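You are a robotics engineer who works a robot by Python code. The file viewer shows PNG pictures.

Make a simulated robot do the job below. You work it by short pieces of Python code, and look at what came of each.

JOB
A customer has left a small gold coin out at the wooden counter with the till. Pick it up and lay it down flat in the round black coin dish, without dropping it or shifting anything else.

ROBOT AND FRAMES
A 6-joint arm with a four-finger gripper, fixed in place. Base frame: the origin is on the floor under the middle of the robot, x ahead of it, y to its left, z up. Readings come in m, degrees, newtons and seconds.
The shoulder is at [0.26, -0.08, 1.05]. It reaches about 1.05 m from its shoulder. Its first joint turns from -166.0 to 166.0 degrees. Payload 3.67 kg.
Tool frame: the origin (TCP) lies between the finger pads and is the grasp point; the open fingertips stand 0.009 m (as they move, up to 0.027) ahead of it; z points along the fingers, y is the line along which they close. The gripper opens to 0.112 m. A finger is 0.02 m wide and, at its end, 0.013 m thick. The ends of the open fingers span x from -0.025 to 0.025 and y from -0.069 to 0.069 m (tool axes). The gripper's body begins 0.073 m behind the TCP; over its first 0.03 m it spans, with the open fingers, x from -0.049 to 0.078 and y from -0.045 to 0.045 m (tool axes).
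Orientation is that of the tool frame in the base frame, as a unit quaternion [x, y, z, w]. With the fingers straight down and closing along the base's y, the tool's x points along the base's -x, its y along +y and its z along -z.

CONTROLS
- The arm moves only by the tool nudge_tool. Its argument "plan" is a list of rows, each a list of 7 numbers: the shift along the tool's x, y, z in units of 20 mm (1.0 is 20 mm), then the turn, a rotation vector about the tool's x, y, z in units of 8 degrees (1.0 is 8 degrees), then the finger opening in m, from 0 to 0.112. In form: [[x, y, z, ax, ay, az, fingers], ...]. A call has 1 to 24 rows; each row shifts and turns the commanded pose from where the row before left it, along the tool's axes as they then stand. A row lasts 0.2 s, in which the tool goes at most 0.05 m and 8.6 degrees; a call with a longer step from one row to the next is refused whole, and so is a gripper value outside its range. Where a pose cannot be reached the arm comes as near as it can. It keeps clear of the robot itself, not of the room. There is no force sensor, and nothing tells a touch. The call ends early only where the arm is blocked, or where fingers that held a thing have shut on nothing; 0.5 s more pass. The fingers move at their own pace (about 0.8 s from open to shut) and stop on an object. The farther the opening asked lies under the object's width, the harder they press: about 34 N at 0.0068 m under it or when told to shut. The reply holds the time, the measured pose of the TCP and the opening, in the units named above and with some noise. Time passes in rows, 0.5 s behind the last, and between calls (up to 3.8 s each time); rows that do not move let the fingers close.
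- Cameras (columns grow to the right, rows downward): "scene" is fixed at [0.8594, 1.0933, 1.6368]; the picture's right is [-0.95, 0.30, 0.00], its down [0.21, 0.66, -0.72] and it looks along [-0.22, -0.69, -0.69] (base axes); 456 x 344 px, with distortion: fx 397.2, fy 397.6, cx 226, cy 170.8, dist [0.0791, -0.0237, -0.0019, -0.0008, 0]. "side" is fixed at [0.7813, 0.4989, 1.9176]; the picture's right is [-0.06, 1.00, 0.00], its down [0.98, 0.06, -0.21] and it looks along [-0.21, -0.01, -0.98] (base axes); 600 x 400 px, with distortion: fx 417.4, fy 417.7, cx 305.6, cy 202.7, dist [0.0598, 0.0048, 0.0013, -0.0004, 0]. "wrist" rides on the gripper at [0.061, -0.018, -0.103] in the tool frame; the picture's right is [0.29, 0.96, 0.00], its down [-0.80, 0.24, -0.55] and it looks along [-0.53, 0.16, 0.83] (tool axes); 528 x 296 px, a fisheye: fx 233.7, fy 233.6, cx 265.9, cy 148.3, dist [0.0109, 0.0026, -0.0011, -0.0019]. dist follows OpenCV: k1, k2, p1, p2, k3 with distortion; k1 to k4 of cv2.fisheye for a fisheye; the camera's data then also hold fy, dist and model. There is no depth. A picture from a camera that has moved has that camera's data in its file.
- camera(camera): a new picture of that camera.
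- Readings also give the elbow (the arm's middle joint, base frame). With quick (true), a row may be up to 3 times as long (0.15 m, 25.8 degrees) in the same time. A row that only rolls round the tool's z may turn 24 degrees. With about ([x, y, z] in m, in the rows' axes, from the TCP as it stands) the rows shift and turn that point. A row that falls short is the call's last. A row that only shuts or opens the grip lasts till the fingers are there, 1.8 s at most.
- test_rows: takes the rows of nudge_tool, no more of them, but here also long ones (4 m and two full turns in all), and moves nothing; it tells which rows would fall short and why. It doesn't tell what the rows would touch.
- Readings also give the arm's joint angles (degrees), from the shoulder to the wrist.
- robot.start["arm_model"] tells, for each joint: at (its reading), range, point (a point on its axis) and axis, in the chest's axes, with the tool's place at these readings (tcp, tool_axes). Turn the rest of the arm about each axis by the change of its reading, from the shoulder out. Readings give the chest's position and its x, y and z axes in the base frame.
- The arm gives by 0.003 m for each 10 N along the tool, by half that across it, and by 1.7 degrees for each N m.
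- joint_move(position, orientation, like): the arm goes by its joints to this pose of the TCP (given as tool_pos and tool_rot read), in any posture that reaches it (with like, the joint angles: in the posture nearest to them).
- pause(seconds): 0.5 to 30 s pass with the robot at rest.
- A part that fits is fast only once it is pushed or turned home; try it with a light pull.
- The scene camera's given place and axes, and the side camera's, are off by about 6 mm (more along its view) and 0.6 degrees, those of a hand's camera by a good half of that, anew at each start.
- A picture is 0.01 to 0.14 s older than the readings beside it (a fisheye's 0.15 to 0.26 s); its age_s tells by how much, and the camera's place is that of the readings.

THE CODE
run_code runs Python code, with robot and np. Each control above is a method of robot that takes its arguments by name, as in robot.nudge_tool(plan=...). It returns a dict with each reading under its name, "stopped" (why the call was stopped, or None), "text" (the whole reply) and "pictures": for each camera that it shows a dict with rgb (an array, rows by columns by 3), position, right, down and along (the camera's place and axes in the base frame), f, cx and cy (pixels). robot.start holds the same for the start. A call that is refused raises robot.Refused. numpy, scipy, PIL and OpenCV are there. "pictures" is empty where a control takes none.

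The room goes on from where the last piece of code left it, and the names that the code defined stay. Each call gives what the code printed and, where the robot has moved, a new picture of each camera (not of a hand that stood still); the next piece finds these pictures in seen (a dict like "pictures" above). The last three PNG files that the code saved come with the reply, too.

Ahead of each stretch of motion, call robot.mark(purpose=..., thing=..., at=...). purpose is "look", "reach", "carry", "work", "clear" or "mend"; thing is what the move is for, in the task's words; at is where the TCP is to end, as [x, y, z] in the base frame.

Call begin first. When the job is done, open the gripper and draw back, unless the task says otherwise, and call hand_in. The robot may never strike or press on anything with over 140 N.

Request:
begin()

```text
The code runs in /workdir/runs/start0.
clock: 0.0
tool_pos: [0.4418, 0.2524, 1.1841]
tool_rot: [0.0, 1.0, 0.0, -0.002]
finger_gap: 0.112
joint angles: [-72.0, -5.8, 0.0, 110.1, 0.2, 75.7, 72.0]
elbow: [0.2582, -0.0832, 1.48]
chest position: [0.2611, 0.001, 1.0488]
chest axes: [[1.0, 0.0, -0.0011], [0.0, 1.0, -0.0002], [0.0011, 0.0002, 1.0]]
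at 0 s; pictures: scene, wrist, side
```

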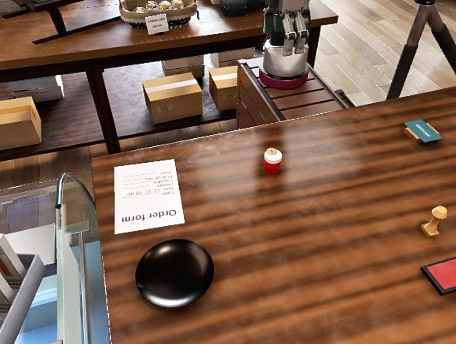

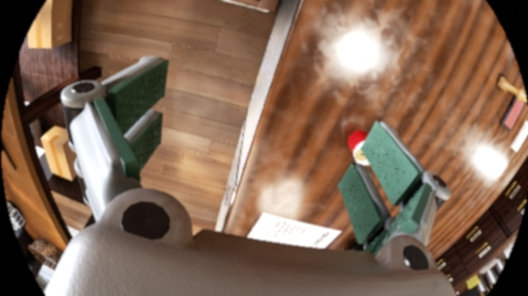

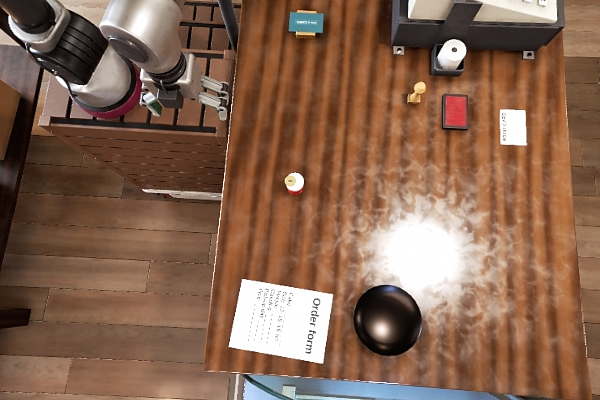

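```python
from PIL import Image
import cv2
S=robot.start
print(S.keys())
print(S['text'])
print(S['arm_model'])
P=S['pictures']
for k,v in P.items():
    print(k,{a:b for a,b in v.items() if a!='rgb'})
def crop(p,x0,y0,x1,y1,s,name):
    im=Image.fromarray(np.asarray(p['rgb']).astype(np.uint8)).crop((x0,y0,x1,y1)).resize(((x1-x0)*s,(y1-y0)*s),Image.BICUBIC); im.save(name)
crop(P['scene'],243,135,303,185,14,'a.png')
crop(P['side'],265,160,325,210,14,'b.png')
crop(P['side'],0,0,600,400,2,'c.png')
```

```text
dict_keys(['stopped', 'text', 'clock', 'tool_pos', 'tool_rot', 'finger_gap', 'joint angles', 'elbow', 'chest position', 'chest axes', 'pictures', 'arm_model'])
clock: 0.0
tool_pos: [0.4418, 0.2524, 1.1841]
tool_rot: [0.0, 1.0, 0.0, -0.002]
finger_gap: 0.112
joint angles: [-72.0, -5.8, 0.0, 110.1, 0.2, 75.7, 72.0]
elbow: [0.2582, -0.0832, 1.48]
chest position: [0.2611, 0.001, 1.0488]
chest axes: [[1.0, 0.0, -0.0011], [0.0, 1.0, -0.0002], [0.0011, 0.0002, 1.0]]
{'at': [-72.03, -5.84, 0.0, 110.14, 0.16, 75.7, 71.99], 'range': [[-164.0, 164.0], [-84.0, 118.0], [0.0, 0.0], [2.0, 147.0], [-164.0, 164.0], [-115.0, 115.0], [-172.0, 172.0]], 'point': [[-0.001, -0.0802, -0.149], [-0.0012, -0.0802, 0.001], [-0.0053, -0.0926, 0.1276], [-0.0027, -0.0835, 0.4269], [0.0363, 0.0369, 0.4361], [0.1784, 0.2512, 0.3729], [0.1783, 0.2513, 0.3029]], 'axis': [[0.0011, 0.0002, -1.0], [-0.9512, 0.3085, -0.001], [0.0, 0.0, 0.0], [-0.9512, 0.3085, -0.001], [0.2992, 0.9218, -0.2464], [-0.951, 0.3091, 0.0017], [-0.0014, 0.0011, -1.0]], 'slides': [False, False, False, False, False, False, False], 'tcp': [0.1781, 0.2515, 0.1364], 'tool_axes': [[-1.0, 0.0, 0.0014], [0.0, 1.0, 0.0011], [-0.0014, 0.0011, -1.0]]}
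scene {'position': array([0.8594, 1.0933, 1.6368]), 'right': array([-0.9527,  0.3039,  0.    ]), 'down': array([ 0.2095,  0.6567, -0.7244]), 'along': array([-0.2202, -0.6902, -0.6894]), 'f': 397.2, 'cx': 226.0, 'cy': 170.8, 'fy': 397.6, 'dist': array([ 0.0791, -0.0237, -0.0019, -0.0008,  0.    ]), 'model': 'radial', 'age_s': 0.06}
wrist {'position': array([0.3795, 0.2323, 1.2869]), 'right': array([-0.286 ,  0.9582,  0.0023]), 'down': array([0.7991, 0.2371, 0.5524]), 'along': array([ 0.5288,  0.1599, -0.8336]), 'f': 233.7, 'cx': 265.9, 'cy': 148.3, 'fy': 233.6, 'dist': array([ 0.0109,  0.0026, -0.0011, -0.0019]), 'model': 'fisheye', 'age_s': 0.207}
side {'position': array([0.7813, 0.4989, 1.9176]), 'right': array([-0.0607,  0.9982,  0.    ]), 'down': array([ 0.976 ,  0.0594, -0.2097]), 'along': array([-0.2093, -0.0127, -0.9778]), 'f': 417.4, 'cx': 305.6, 'cy': 202.7, 'fy': 417.7, 'dist': array([ 0.0598,  0.0048,  0.0013, -0.0004,  0.    ]), 'model': 'radial', 'age_s': 0.064}
at 0 s; pictures: a.png, b.png, c.png
```

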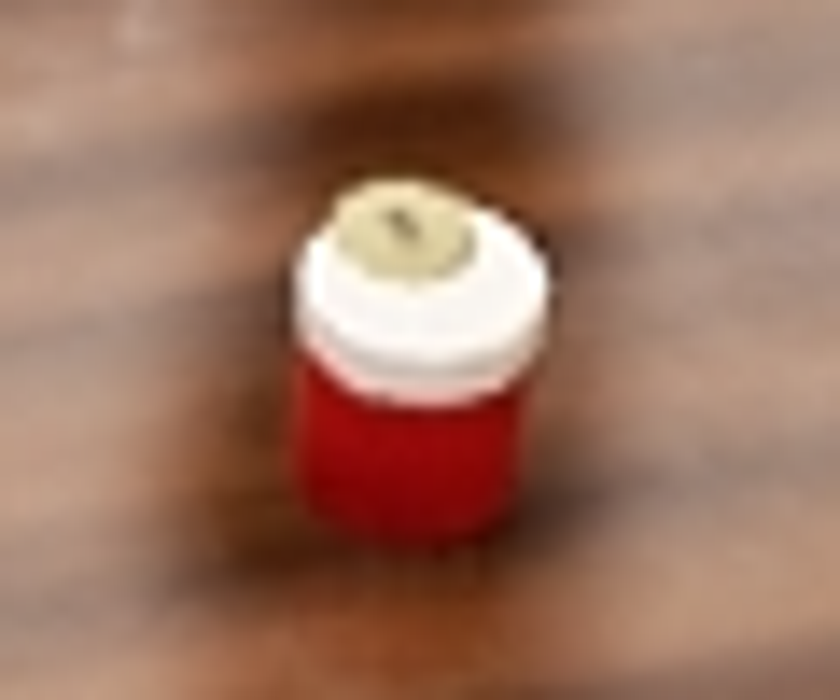

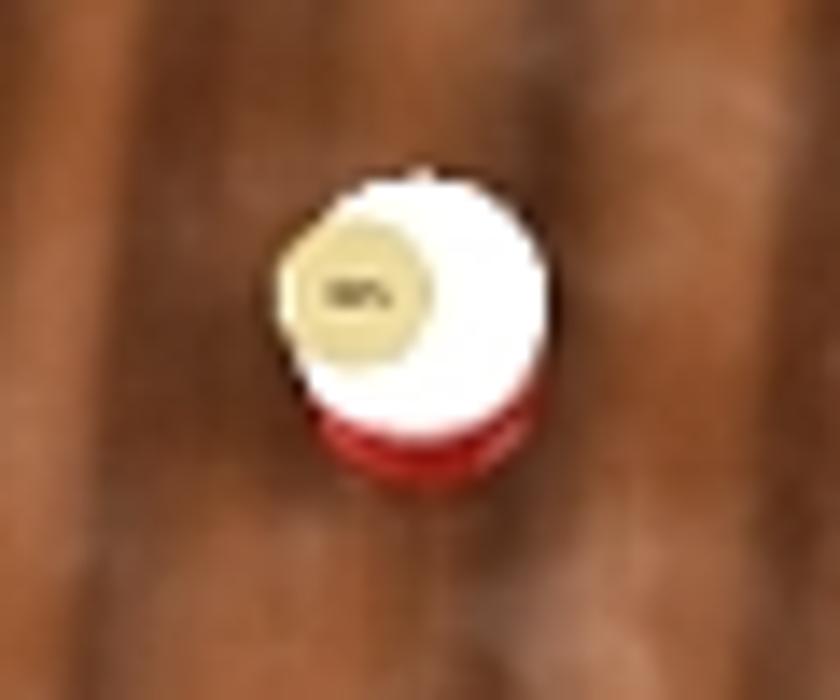

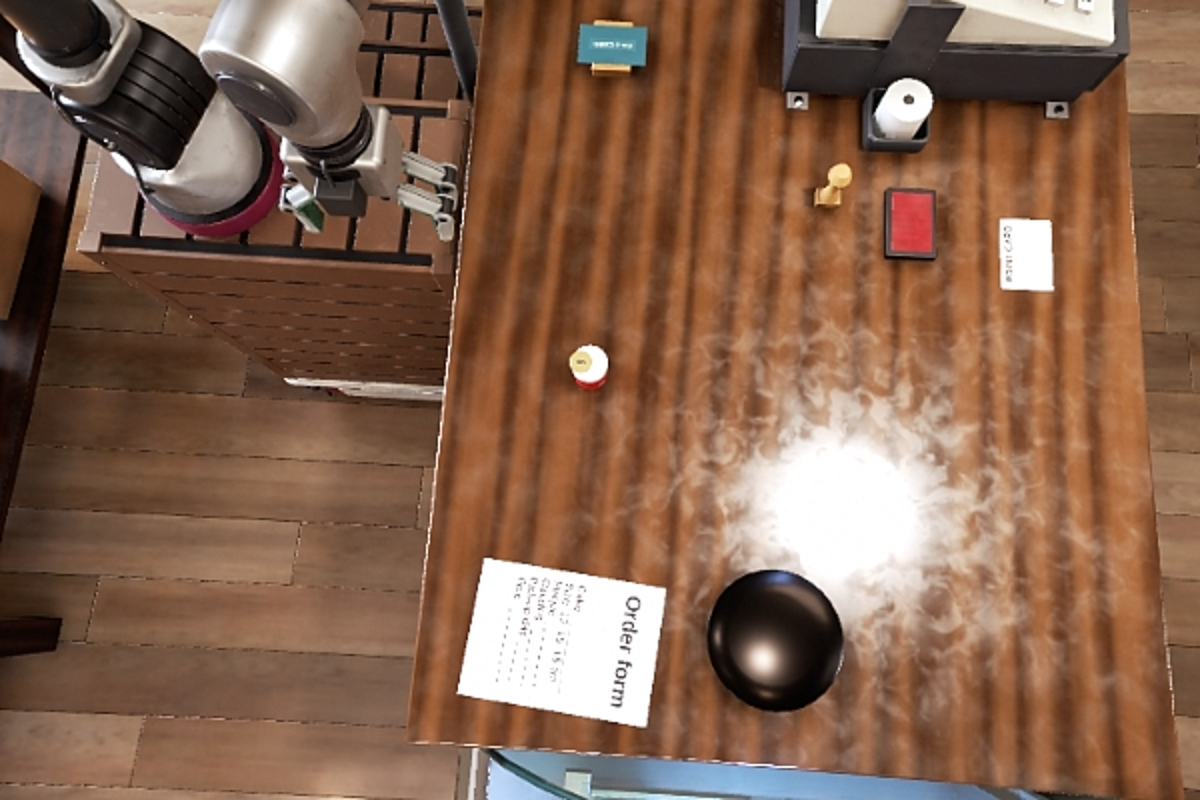

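```python
from scipy.spatial.transform import Rotation as Rot
from scipy.optimize import least_squares
def Kmat(p): return np.array([[p['f'],0,p['cx']],[0,p['fy'],p['cy']],[0,0,1.]])
def Rc(p): return np.array([p['right'],p['down'],p['along']]).T
def ray(p,uv):
    uv=np.array(uv,float).reshape(-1,1,2)
    if p['model']=='fisheye': n=cv2.fisheye.undistortPoints(uv,Kmat(p),np.array(p['dist'],float))
    else: n=cv2.undistortPoints(uv,Kmat(p),np.array(p['dist'],float))
    n=n.reshape(-1,2); d=np.c_[n,np.ones(len(n))]@Rc(p).T
    d/=np.linalg.norm(d,axis=1)[:,None]
    return d[0] if len(d)==1 else d
def proj(p,X):
    X=np.array(X,float).reshape(-1,3); c=(X-p['position'])@Rc(p)
    if p['model']=='fisheye':
        r=np.hypot(c[:,0],c[:,1]); th=np.arctan2(r,c[:,2]); k=p['dist']
        td=th*(1+k[0]*th**2+k[1]*th**4+k[2]*th**6+k[3]*th**8); s=td/np.maximum(r,1e-12)
        uv=np.c_[p['f']*c[:,0]*s+p['cx'],p['fy']*c[:,1]*s+p['cy']]
    else: uv=cv2.projectPoints(c,np.zeros(3),np.zeros(3),Kmat(p),np.array(p['dist'],float))[0].reshape(-1,2)
    return uv[0] if len(uv)==1 else uv
def tri(obs):
    A=np.zeros((3,3));b=np.zeros(3)
    for p,uv in obs:
        d=ray(p,uv);M=np.eye(3)-np.outer(d,d);A+=M;b+=M@p['position']
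    X=np.linalg.solve(A,b)
    return X,[np.round(proj(p,X)-uv,2) for p,uv in obs]
def onz(p,uv,z):
    d=ray(p,uv); 
    if d.ndim==1: return p['position']+d*(z-p['position'][2])/d[2]
    return p['position']+d*((z-p['position'][2])/d[:,2])[:,None]
np.set_printoptions(precision=4,suppress=True)
def c2(x0,y0,s,x,y): return np.array([x0+x/s-.5,y0+y/s-.5])
sc,sd,wr=P['scene'],P['side'],P['wrist']
print('coin',tri([(sc,c2(243,135,14,403,228)),(sd,c2(265,160,14,356,294))]))
print('lid',tri([(sc,c2(243,135,14,423,277)),(sd,c2(265,160,14,419,303))]))
print('dish',tri([(sc,(174.5,272)),(sd,(387.5,320))]))
for a,b in [((114,166.5),(229,346.5)),((174.5,159),(242,279)),((184.5,222.5),(333,294)),((114.5,234),(323,363)),((91,157.5),(204,371))]:
    print(tri([(sc,a),(sd,b)]))
crop(sc,100,150,230,320,6,'a.png')
crop(sd,340,270,440,370,8,'b.png')
crop(wr,0,0,528,296,3,'c.png')
```

```text
coin (array([0.5425, 0.4498, 1.0265]), [array([-0.05,  0.02]), array([ 0.03, -0.05])])
lid (array([0.5427, 0.4597, 1.0239]), [array([-0.03,  0.02]), array([ 0.02, -0.04])])
dish (array([0.8266, 0.6763, 0.9904]), [array([-0.03, -0.01]), array([ 0.02, -0.03])])
(array([0.9013, 0.3442, 0.9839]), [array([ 0.29, -0.01]), array([-0.04,  0.31])])
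(array([0.7593, 0.3576, 0.9808]), [array([-0.46,  0.06]), array([ 0.14, -0.53])])
(array([0.7807, 0.559 , 0.9792]), [array([ 0.06, -0.01]), array([0.01, 0.05])])
(array([0.9229, 0.5443, 0.9791]), [array([ 0.29, -0.03]), array([-0.01,  0.27])])
(array([0.9506, 0.2984, 0.9869]), [array([0.14, 0.01]), array([-0.01,  0.13])])
at 0 s; pictures: a.png, b.png, c.png
```

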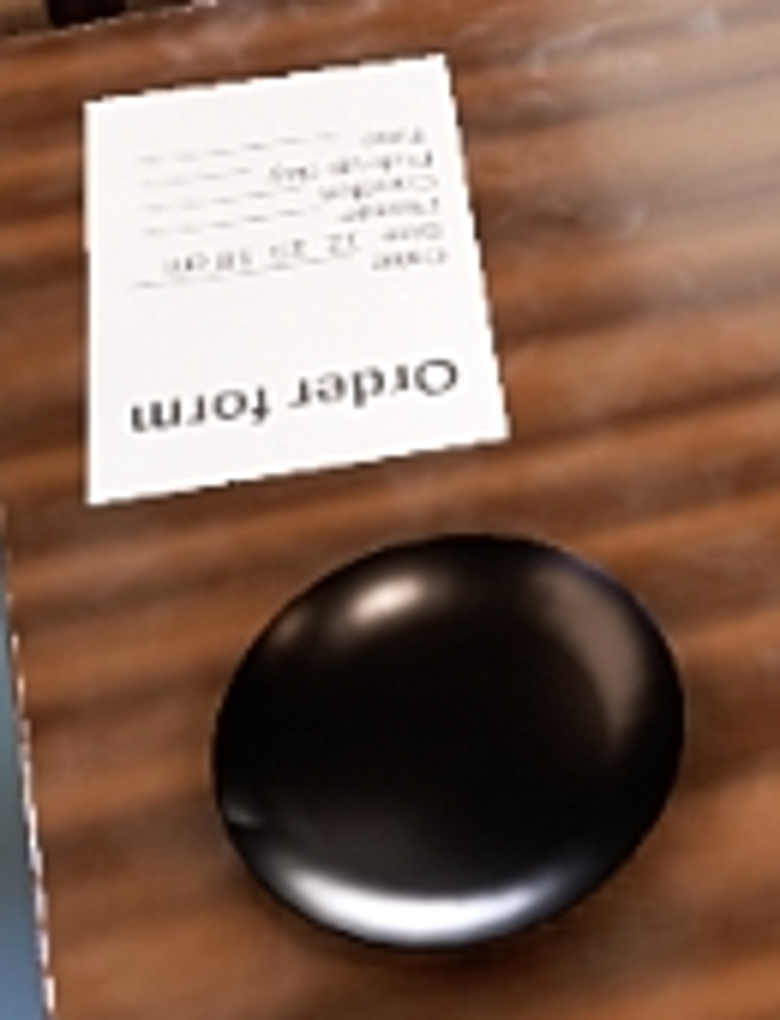

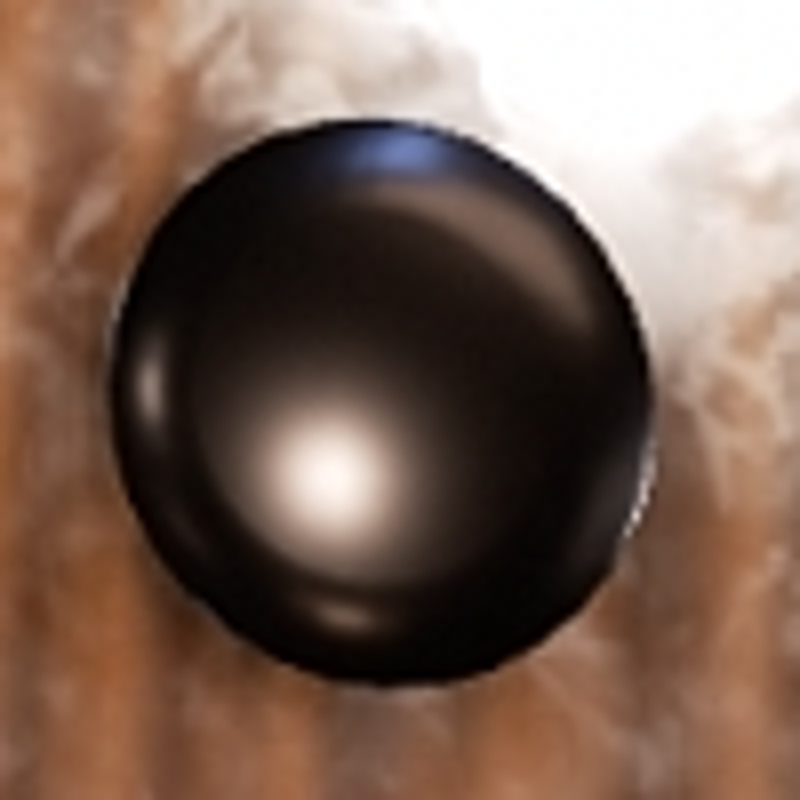

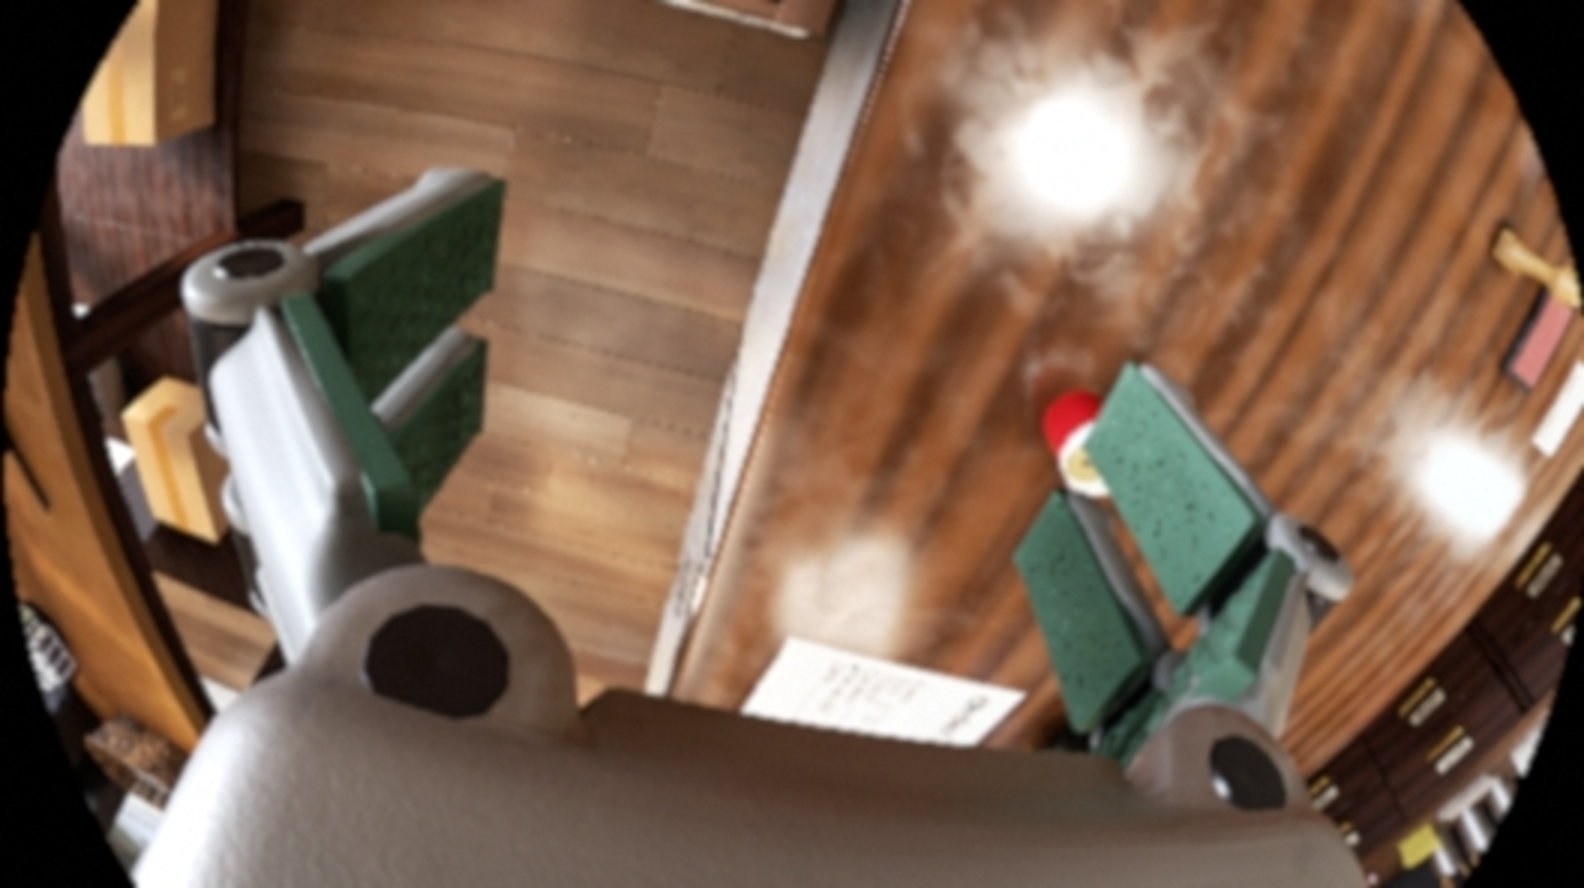

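```python
def grab(cam,n=8):
    ims=[];pos=[];rot=[];gap=[];ps=[]
    for i in range(n):
        r=robot.camera(camera=cam); p=r['pictures'][cam]; ims.append(np.asarray(p['rgb'],float)); ps.append(p)
        if 'tool_pos' in r: pos.append(r['tool_pos']); rot.append(r['tool_rot']); gap.append(r['finger_gap'])
    q=dict(ps[-1]); q['rgb']=np.mean(ims,0)
    for k in ['position','right','down','along']: q[k]=np.mean([p[k] for p in ps],0)
    q['noise']=np.std(ims,0).mean(); q['last']={k:v for k,v in r.items() if k!='pictures'}
    if pos:
        q['tp']=np.mean(pos,0); q['tR']=Rot.from_quat(rot).mean(); q['gap']=np.mean(gap); q['sd']=(np.std(pos,0),np.std(rot,0),np.std(gap))
    q['psd']=np.std([p['position'] for p in ps],0)
    return q
W0=grab('wrist',10); SC0=grab('scene',8); SD0=grab('side',8)
print(W0['last']); print(W0['noise'],W0['psd'],W0.get('tp'),W0.get('sd'))
def toolR(az,tilt):
    a=np.radians(az);t=np.radians(tilt); r=np.array([np.cos(a),np.sin(a),0]);Z=np.array([0,0,1.])
    z=np.sin(t)*r-np.cos(t)*Z; x=-(np.cos(t)*r+np.sin(t)*Z); y=np.cross(z,x)
    return Rot.from_matrix(np.array([x,y,z]).T)
def row(p0,R0,p1,R1,g):
    return list(R0.inv().apply(p1-p0)/0.02)+list(np.degrees((R0.inv()*R1).as_rotvec())/8)+[g]
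p0=np.array(S['tool_pos']);R0=Rot.from_quat(S['tool_rot'])
corner=np.array([0.025,0,0.027])
dish=np.array([0.8266,0.6763,0.985]); rh=np.array([0.567,0.756,0]);rh/=np.linalg.norm(rh)
for off in [0,0.02]:
  for t in [0,30,35,40,45]:
    R1=toolR(53,t); p1=dish-off*rh-R1.apply(corner)
    r=robot.test_rows(plan=[[float(v) for v in row(p0,R0,p1,R1,0.03)]])
    print(off,t,r['text'][:400])
crop(W0,85,40,185,190,7,'a.png'); crop(W0,325,110,445,260,7,'b.png'); crop(SC0,250,0,330,70,10,'c.png')
```

```text
{'stopped': None, 'text': 'taken', 'taken': ''}
4.2000964361248485 [0. 0. 0.] None None
0 0 would fall short: row 1 (row 1: the arm is stretched; short by 0.211 m and 18.0 degrees; no clear posture reaches the last pose from here)
0 30 would fall short: row 1 (row 1: the arm is stretched; short by 0.064 m and 7.0 degrees; no clear posture reaches the last pose from here)
0 35 would fall short: row 1 (row 1: the arm is stretched; short by 0.032 m and 3.0 degrees; no clear posture reaches the last pose from here)
0 40 every row is in reach
0 45 every row is in reach
0.02 0 would fall short: row 1 (row 1: the arm is stretched; short by 0.19 m and 16.0 degrees; no clear posture reaches the last pose from here)
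0.02 30 would fall short: row 1 (row 1: the arm is stretched; short by 0.036 m and 4.0 degrees; no clear posture reaches the last pose from here)
0.02 35 would fall short: row 1 (row 1: the arm is stretched; short by 0.003 m and 0.0 degrees; no clear posture reaches the last pose from here; it does with the tool turned by [12.0, -9.0, 0.0] degrees about the base axes)
0.02 40 every row is in reach
0.02 45 every row is in reach
at 0 s; pictures: scene, wrist, side, a.png, b.png, c.png
```

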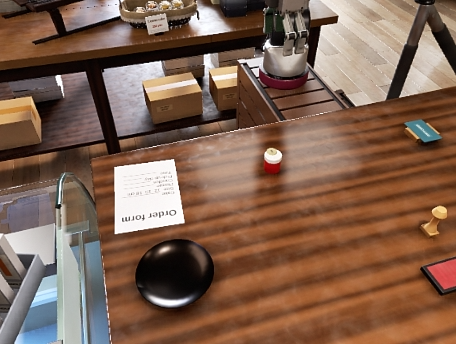

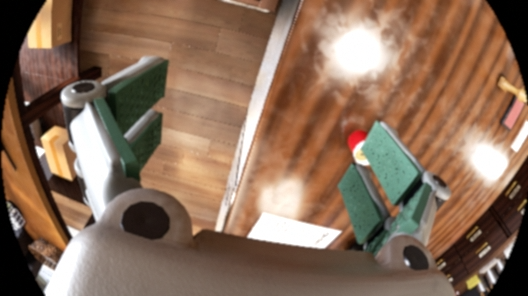

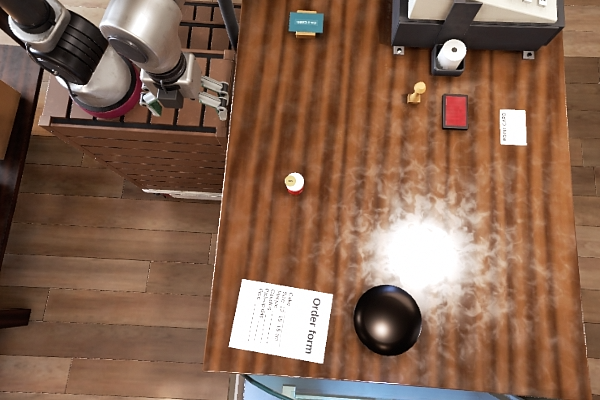

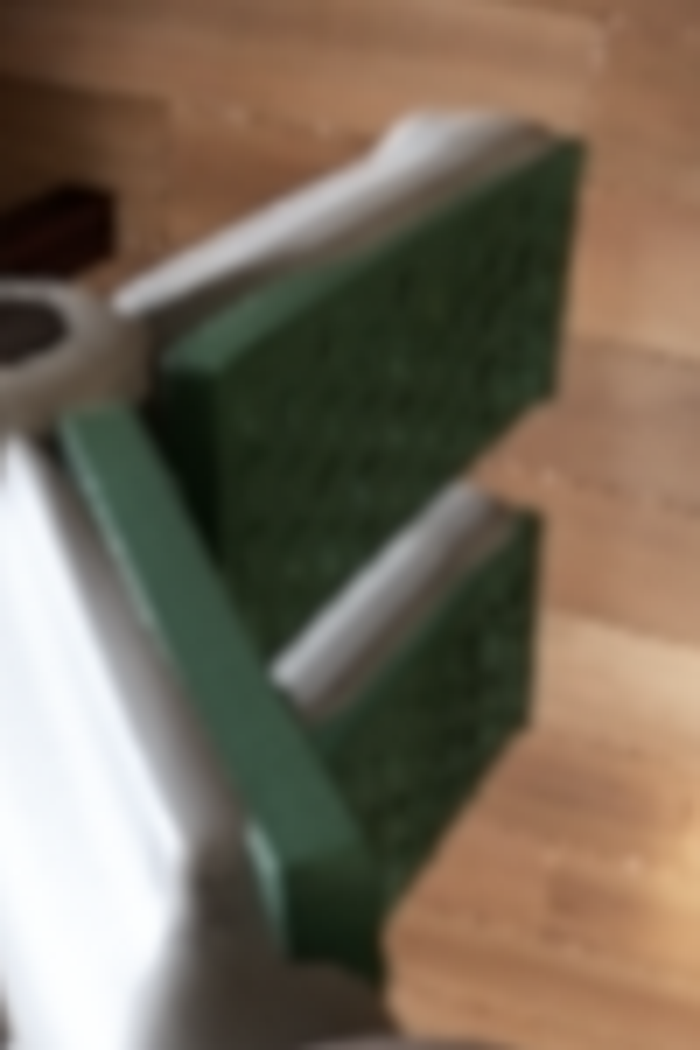

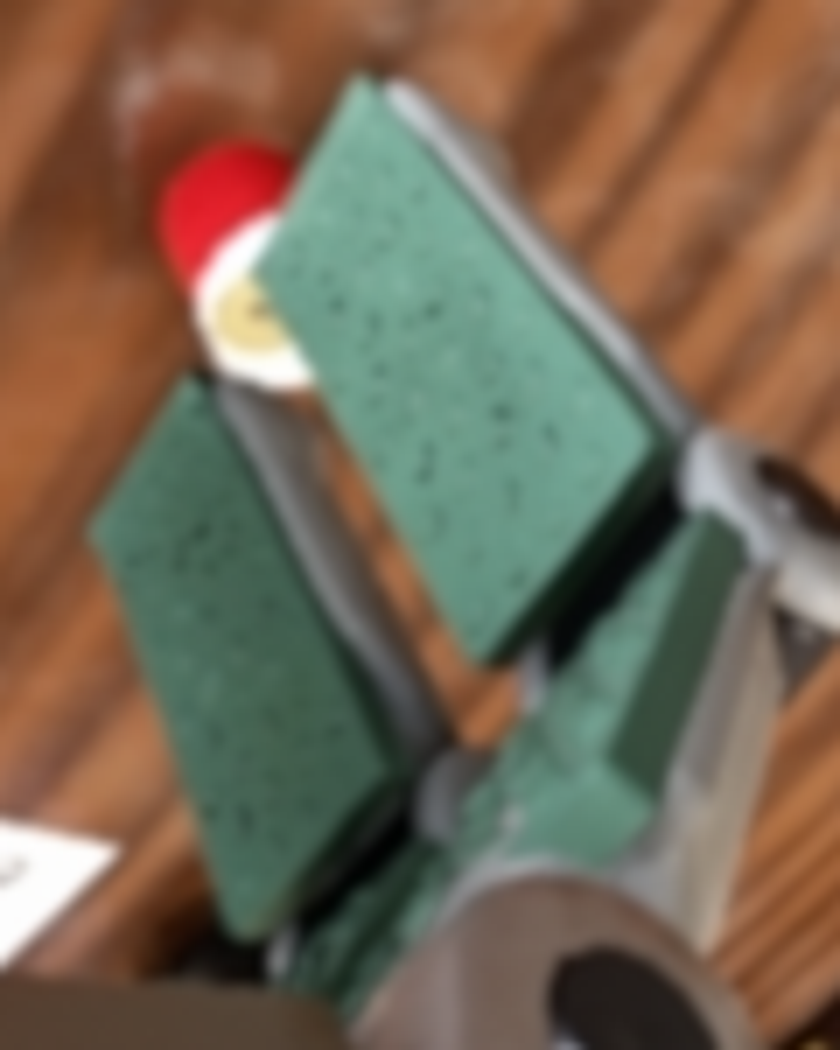

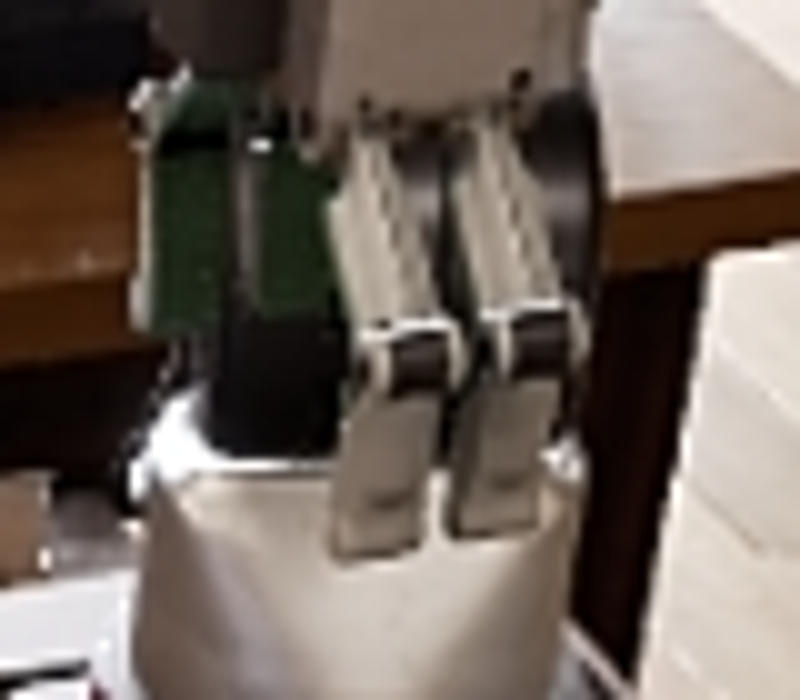

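```python
Rt0=Rot.from_quat(S['tool_rot']); pt0=np.array(S['tool_pos'])
camT=dict(W0); camT['position']=Rt0.inv().apply(W0['position']-pt0)
for k in ['right','down','along']: camT[k]=Rt0.inv().apply(W0[k])
print({k:camT[k] for k in ['position','right','down','along']}, W0['position'],wr['position'])
L=[(588,142),(556,398),(543,514),(531,724)]; Rr=[(358,70),(250,270),(187,373),(86,535)]; Rb=[(660,438),(478,668),(395,772),(235,945)]
uv=np.array([c2(85,40,7,*a) for a in L]+[c2(325,110,7,*a) for a in Rr]+[c2(325,110,7,*a) for a in Rb]+[c2(85,40,7,218,372)])
def model(zb,xo=.025,xi=.005,yb=0.056):
    xs=[xo,xi,-xi,-xo]
    return np.array([[x,-.056,.009] for x in xs]+[[x,.056,.009] for x in xs]+[[x,yb,zb] for x in xs]+[[xo,-yb,zb]])
print(np.c_[uv,proj(camT,model(-0.03))-uv])
def adj(p,d):
    q=dict(p); q['position']=p['position']+d[:3]; R=Rot.from_rotvec(d[3:6])
    for k in ['right','down','along']: q[k]=R.apply(p[k])
    return q
def f(d): return np.r_[(proj(adj(camT,d),model(d[6],d[7],d[8],d[9]))-uv).ravel()/0.4,d[:3]/0.004,d[3:6]/np.radians(0.4),(d[7]-.025)/.0004,(d[8]-.005)/.0005,(d[9]-.056)/.001]
s=least_squares(f,np.r_[np.zeros(6),-.03,.025,.005,.056],x_scale=1e-3)
print(s.x*1000,np.degrees(s.x[3:6])); print(s.fun[:26].reshape(-1,2)*.4); print(np.sqrt(np.diag(np.linalg.inv(s.jac.T@s.jac)))*1000)
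dcal=s.x.copy()
```

```text
{'position': array([ 0.0627, -0.0201, -0.1025]), 'right': array([ 0.286 ,  0.9582, -0.0012]), 'down': array([-0.7969,  0.2371, -0.5556]), 'along': array([-0.5321,  0.1599,  0.8315])} [0.3795 0.2323 1.2869] [0.3795 0.2323 1.2869]
[[168.5     59.7857   7.1619   8.0222]
 [163.9286  96.3571   7.3205   6.5241]
 [162.0714 112.9286   7.6406   5.8809]
 [160.3571 142.9286   7.3191   4.3949]
 [375.6429 119.5     -2.2136   4.7361]
 [360.2143 148.0714  -2.2319   3.5904]
 [351.2143 162.7857  -0.6434   1.3952]
 [336.7857 185.9286  -0.1746   0.8384]
 [418.7857 172.0714 -14.5408  -6.4189]
 [392.7857 204.9286 -11.3436  -7.9874]
 [380.9286 219.7857 -10.1355  -9.3395]
 [358.0714 244.5     -6.6988 -10.9767]
 [115.6429  92.6429  24.3606   3.4811]]
[ -5.5217   1.9786   4.2715  -5.8028   5.7526  -6.1124 -36.3962  24.8216
   5.1405  57.1789] [-0.3325  0.3296 -0.3502]
[[ 0.0059 -0.2306]
 [-0.0319 -0.1646]
 [ 0.2146  0.6853]
 [ 0.0228  0.5212]
 [ 0.0943  0.3083]
 [-0.4367  0.2376]
 [ 0.5359 -0.8757]
 [ 0.4772 -0.5621]
 [-0.1918 -0.0479]
 [ 0.0052  0.5003]
 [-0.718   0.4739]
 [ 0.31   -0.4062]
 [-0.1285 -0.4417]]
[0.3584 0.4439 0.2886 2.919  3.2908 1.8529 0.2579 0.1126 0.0945 0.2181]
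at 0 s; pictures: none, as the robot has not moved
```

```python
from scipy.spatial.transform import Slerp
cmd={'p':np.array([0.4405,0.2510,1.1841]),'R':Rot.from_quat([0,1,0,-0.001]),'g':0.112}
def ease(t): return t*t*(3-2*t)
def rows_from(poses):
    p,R=cmd['p'],cmd['R']; out=[]
    for q,Q,g in poses:
        out.append([float(v) for v in row(p,R,q,Q,g)]); p,R=q,Q
    return out
def line(p1,R1,g1,n):
    sl=Slerp([0,1],Rot.concatenate([cmd['R'],R1]))
    return [(cmd['p']+(p1-cmd['p'])*ease(i/n),sl(ease(i/n)),cmd['g']+(g1-cmd['g'])*min(1,i/(0.75*n))) for i in range(1,n+1)]
log=[]
def go(poses):
    r=robot.nudge_tool(plan=rows_from(poses))
    cmd['p'],cmd['R'],cmd['g']=poses[-1]
    print(r['text']); print('stopped',r['stopped'],'cmd',cmd['p'],'meas-cmd mm',(np.array(r['tool_pos'])-cmd['p'])*1000,'deg',np.degrees((Rot.from_quat(r['tool_rot'])*cmd['R'].inv()).as_rotvec()))
    log.append((dict(cmd),r)); return r
coin=np.array([0.5425,0.4498,1.0255])
Rg=toolR(90,35)
p1=coin+[0,0,0.07]-Rg.apply(corner)
ps=line(p1,Rg,0.036,19)
rw=np.array(rows_from(ps)); print(np.linalg.norm(rw[:,:3],axis=1).max()*.02,np.linalg.norm(rw[:,3:6],axis=1).max()*8,rw[:,6])
t=robot.test_rows(plan=rows_from(ps))['text'];print(t)
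if 'every row' in t:
    robot.mark(purpose='reach',thing='gold coin',at=[float(v) for v in coin-Rg.apply(corner)])
    r=go(ps)
    W1=grab('wrist',10); SC1=grab('scene',6); SD1=grab('side',6)
    print({k:W1[k] for k in ['position','right','down','along']})
    crop(W1,0,0,528,296,3,'a.png')
```

```text
0.018439464655168655 7.510509626713873 [0.1067 0.1013 0.096  0.0907 0.0853 0.08   0.0747 0.0693 0.064  0.0587
 0.0533 0.048  0.0427 0.0373 0.036  0.036  0.036  0.036  0.036 ]
every row is in reach
clock: 4.8
tool_pos: [0.5407, 0.4557, 1.1333]
tool_rot: [-0.675, 0.675, 0.211, 0.211]
finger_gap: 0.0371
joint angles: [-62.5, 12.4, 0.0, 99.1, 24.5, 39.4, -42.6]
elbow: [0.3181, 0.0358, 1.4572]
joints allow a turn about the tool's z of: [210.0, -130.0]
chest position: [0.2612, 0.0015, 1.0488]
chest axes: [[1.0, 0.0, -0.0013], [0.0, 1.0, -0.0006], [0.0013, 0.0006, 1.0]]
stopped None cmd [0.5425 0.4548 1.132 ] meas-cmd mm [-1.8     0.9078  1.3435] deg [-0.2823  0.      0.    ]
{'position': array([0.559 , 0.3464, 1.1811]), 'right': array([-0.9572, -0.2381, -0.1648]), 'down': array([-0.2407,  0.3376,  0.91  ]), 'along': array([-0.1611,  0.9106, -0.3805])}
at 5 s; pictures: scene, wrist, side, a.png
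```

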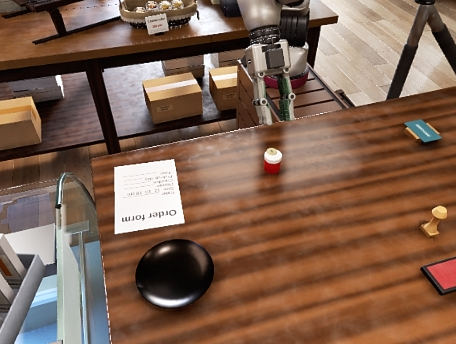

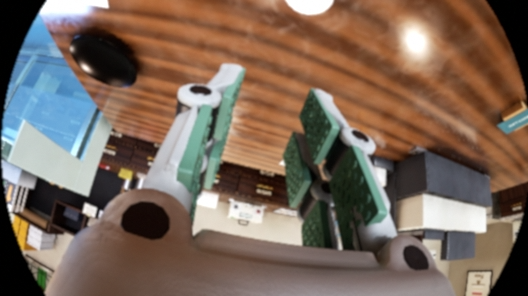

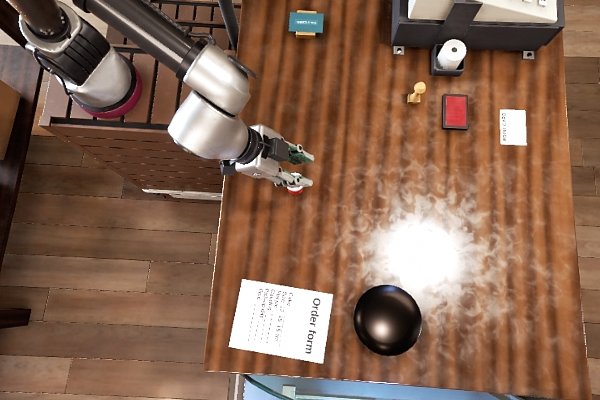

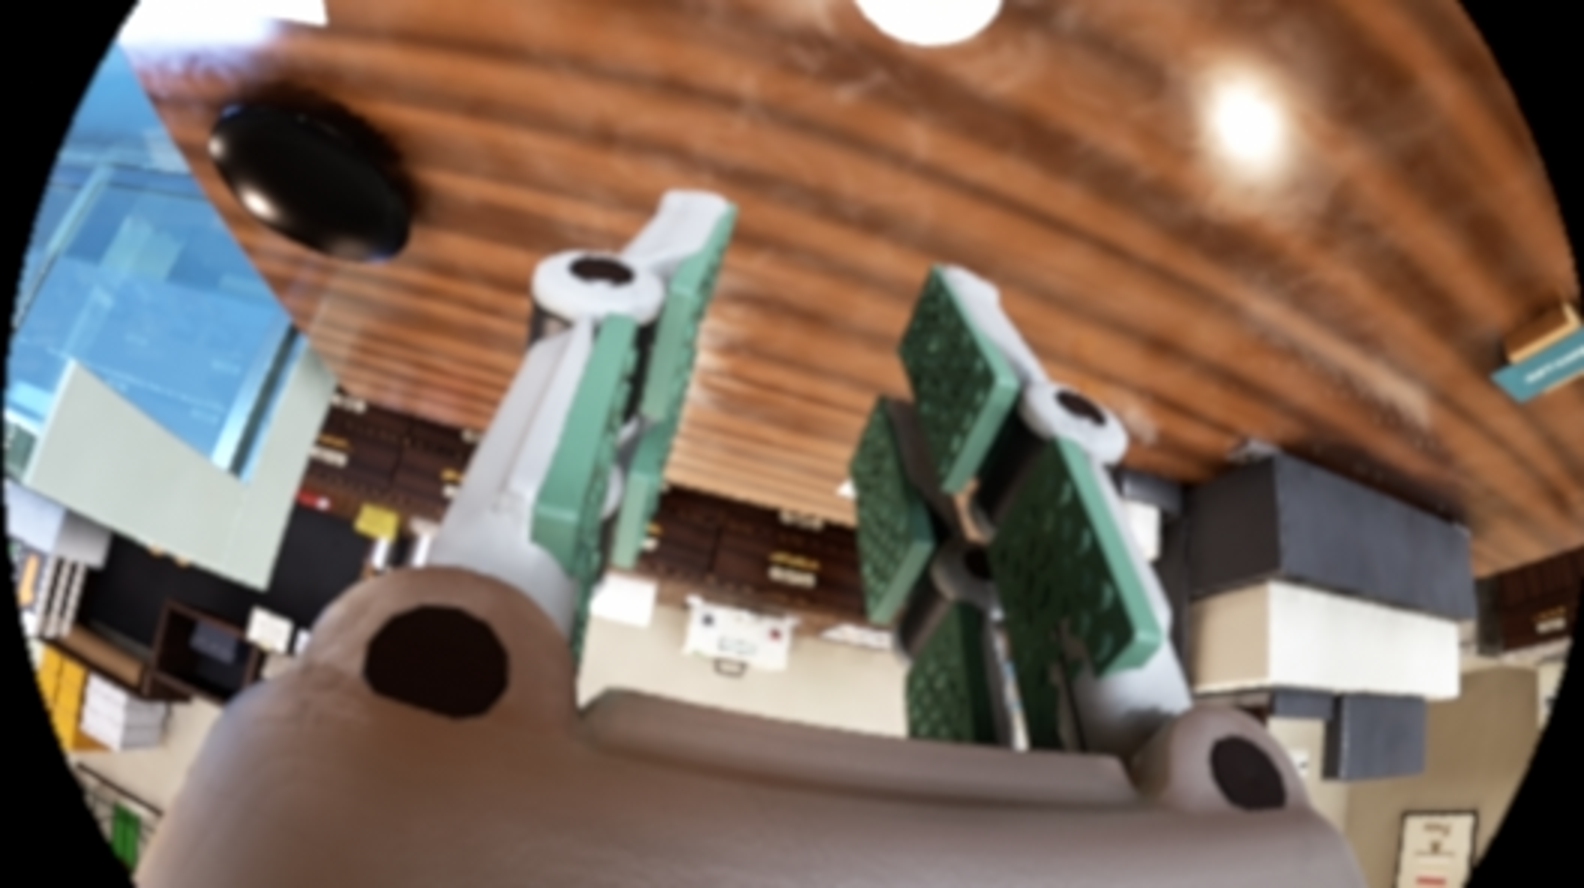

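```python
def camInTool(W,p,R):
    c=dict(W); c['position']=R.inv().apply(W['position']-p)
    for k in ['right','down','along']: c[k]=R.inv().apply(W[k])
    return c
c=camInTool(W1,np.array(r['tool_pos']),Rot.from_quat(r['tool_rot'])); print({k:c[k] for k in ['position','right','down','along']})
c=camInTool(W1,cmd['p'],cmd['R']); print({k:c[k] for k in ['position','right','down','along']})
print(r['pictures'].keys())
for p in [r['pictures'].get('wrist'),seen['wrist']]:
    if p: print({k:p[k] for k in ['position','right','down','along']})
crop(W1,205,50,265,120,14,'a.png'); crop(W1,275,75,355,215,8,'b.png'); crop(SC1,240,70,310,180,9,'c.png')
```

```text
{'position': array([ 0.0626, -0.0183, -0.1015]), 'right': array([ 0.2896,  0.9572, -0.0001]), 'down': array([-0.7958,  0.2407, -0.5557]), 'along': array([-0.5318,  0.1611,  0.8314])}
{'position': array([ 0.0606, -0.0165, -0.1024]), 'right': array([ 0.2896,  0.9572, -0.0016]), 'down': array([-0.7985,  0.2407, -0.5518]), 'along': array([-0.5277,  0.1611,  0.834 ])}
dict_keys([])
{'position': array([0.559 , 0.3464, 1.1811]), 'right': array([-0.9572, -0.2381, -0.1648]), 'down': array([-0.2407,  0.3376,  0.91  ]), 'along': array([-0.1611,  0.9106, -0.3805])}
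at 5 s; pictures: a.png, b.png, c.png
```

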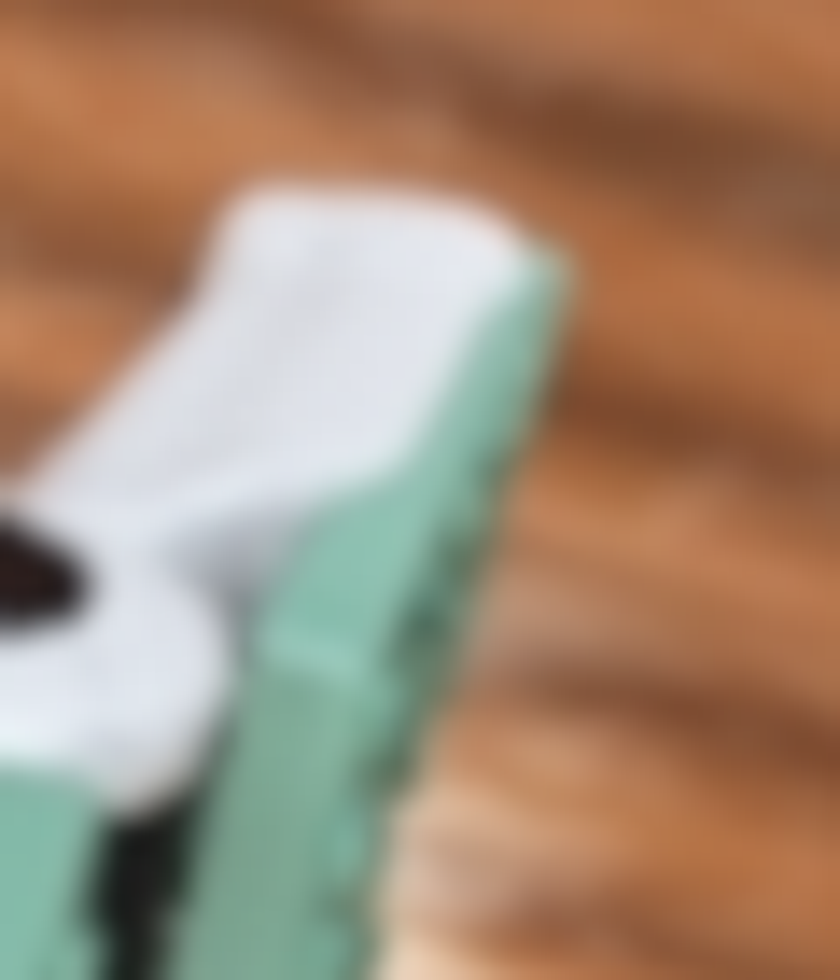

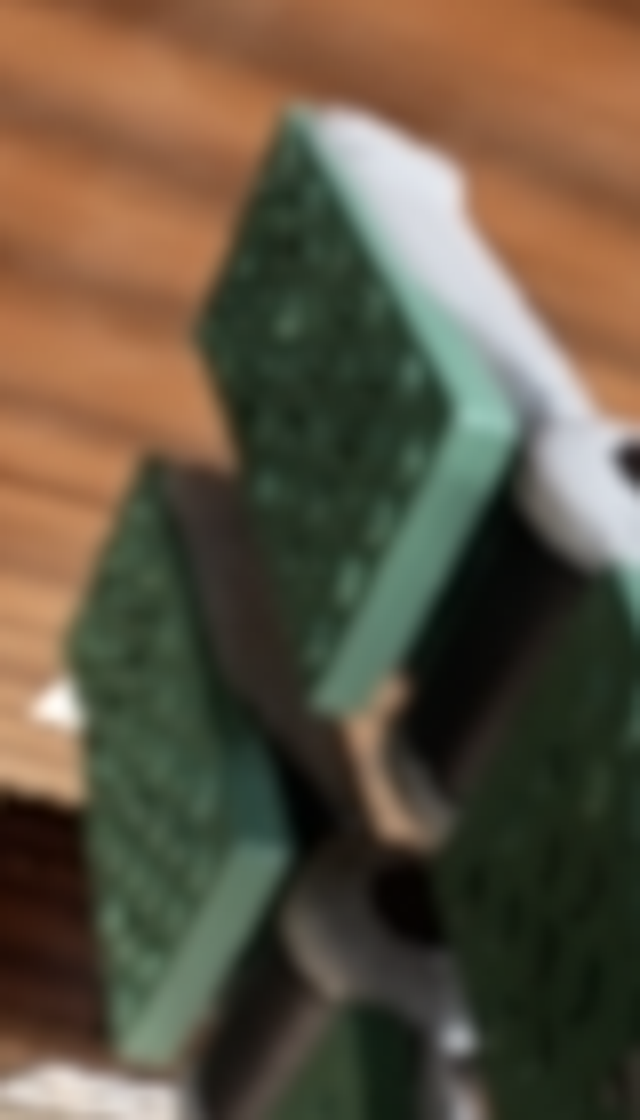

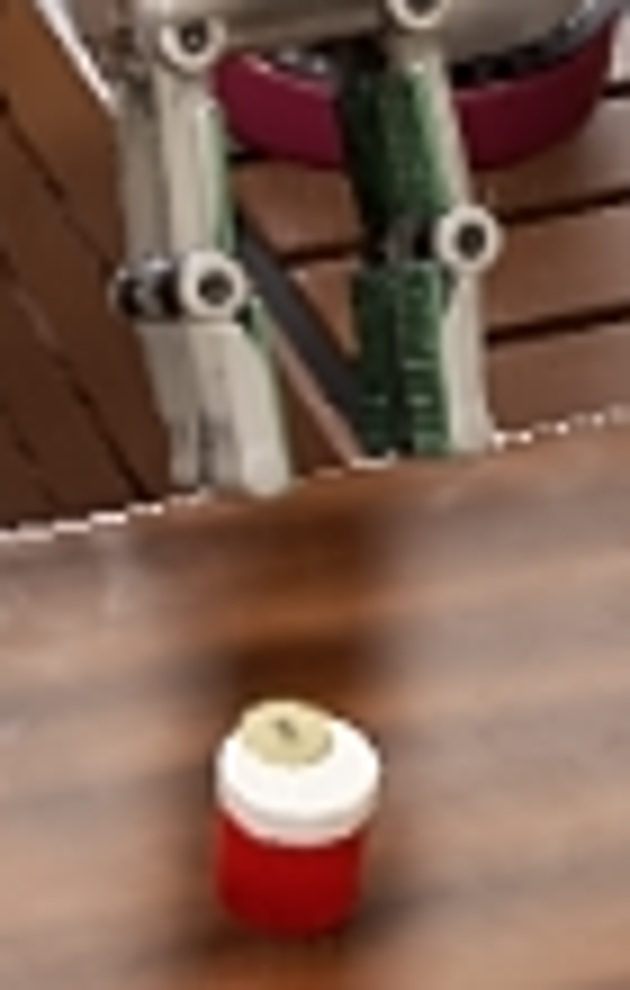

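```python
camC=adj(camT,dcal)
def onx(p,uv,x):
    d=ray(p,uv); return p['position']+d*(x-p['position'][0])/d[0]
print(camC['position'])
uvL=c2(205,50,14,580,250); uvR=[c2(275,75,8,*a) for a in [(287,100),(190,338),(143,455),(64,652)]]
uvB=[c2(275,75,8,*a) for a in [(458,415),(308,708),(243,840),(115,1058)]]
xs=[.0248,.0051,-.0051,-.0248]
print('L',onx(camC,uvL,.0248)*1000)
for u,x in zip(uvR,xs): print('R',onx(camC,u,x)*1000)
for u,x in zip(uvB,xs): print('B',onx(camC,u,x)*1000)
# calibrated camera in base from a given camera
def toolpose(W):
    R=Rot.from_matrix(Rc(W)@np.linalg.inv(Rc(camT))); p=W['position']-R.apply([0.061,-0.018,-0.103]); return p,R
def calW(W):
    p,R=toolpose(W); q=dict(W); q['position']=p+R.apply(camC['position'])
    for k in ['right','down','along']: q[k]=R.apply(camC[k])
    return q
C0,C1=calW(W0),calW(W1)
print(toolpose(W0)[0],toolpose(W1)[0])
lid=np.array([0.5427,0.4597,1.0239])
print('W0 coin',proj(C0,coin+[0,0,.001]),c2(325,110,7,262,312), onz(C0,c2(325,110,7,262,312),1.0265))
pts=[c2(0,0,3,*a) for a in [(857,0),(885,32),(930,45),(975,34),(1001,0)]]
X=onz(C1,pts,1.0239); print(X)
def circ(X):
    A=np.c_[2*X[:,:2],np.ones(len(X))]; s=np.linalg.lstsq(A,(X[:,:2]**2).sum(1),rcond=None)[0]; return s[:2],np.sqrt(s[2]+s[0]**2+s[1]**2)
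print(circ(X))
print('paper',tri([(C0,c2(0,0,3,1026,692)),(C1,c2(0,0,3,328,26))]),tri([(C0,c2(0,0,3,1026,692)),(sd,(333,294))]),tri([(C1,c2(0,0,3,328,26)),(sd,(333,294))]))
p,R=toolpose(W1)
for x in [.025,-.025]:
  for y in [-.018,.018]:
    X=p+R.apply([x,y,.0265]); print(x,y,(proj(SC1,X)+.5-[240,70])*9,proj(SD1,X))
crop(SD1,250,125,330,205,12,'a.png')
```

```text
[ 0.0572 -0.0181 -0.0983]
L [ 24.8    -18.5622  28.7194]
R [24.8    19.3658 27.9921]
R [ 5.1    19.1641 27.4097]
R [-5.1    19.0542 26.7448]
R [-24.8     19.4742  27.2965]
B [ 24.8     19.4013 -19.6886]
B [  5.1     19.9936 -18.1214]
B [ -5.1     20.4338 -17.6744]
B [-24.8     19.9079 -17.5012]
[0.4401 0.2503 1.1837] [0.5409 0.4552 1.1312]
W0 coin [369.8656 173.7845] [361.9286 154.0714] [0.5138 0.4168 1.0265]
[[0.5473 0.444  1.0239]
 [0.5379 0.4505 1.0239]
 [0.5262 0.4496 1.0239]
 [0.5175 0.4416 1.0239]
 [0.5161 0.4296 1.0239]]
(array([0.5332, 0.4336]), np.float64(0.017544731642848817))
paper (array([0.7857, 0.5624, 0.9354]), [array([0.33, 0.07]), array([-0.08, -0.55])]) (array([0.7816, 0.5603, 0.9379]), [array([ 0.64, -0.18]), array([-0.6 ,  0.44])]) (array([0.7812, 0.5607, 0.9396]), [array([0.48, 0.48]), array([-0.35,  0.3 ])])
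0.025 -0.018 [245.7972 533.4176] [288.1711 179.4235]
0.025 0.018 [380.4892 506.1819] [289.3387 162.5425]
-0.025 -0.018 [321.2837 538.6124] [308.382  176.7368]
-0.025 0.018 [463.0934 509.7099] [309.4086 159.3038]
at 5 s; pictures: a.png
```

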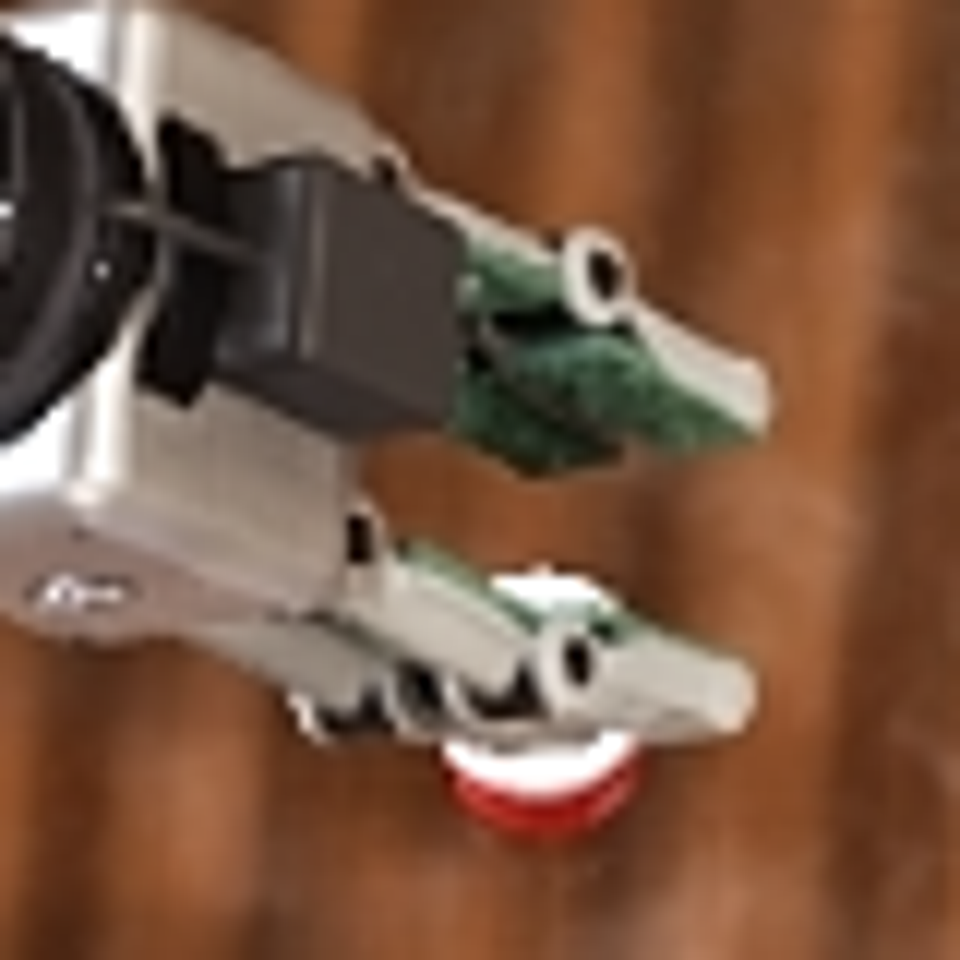

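```python
crop(W0,235,200,355,260,9,'a.png'); crop(SD0,215,268,345,378,8,'b.png'); crop(W1,30,0,150,95,9,'c.png')
```

```text
at 5 s; pictures: a.png, b.png, c.png
```

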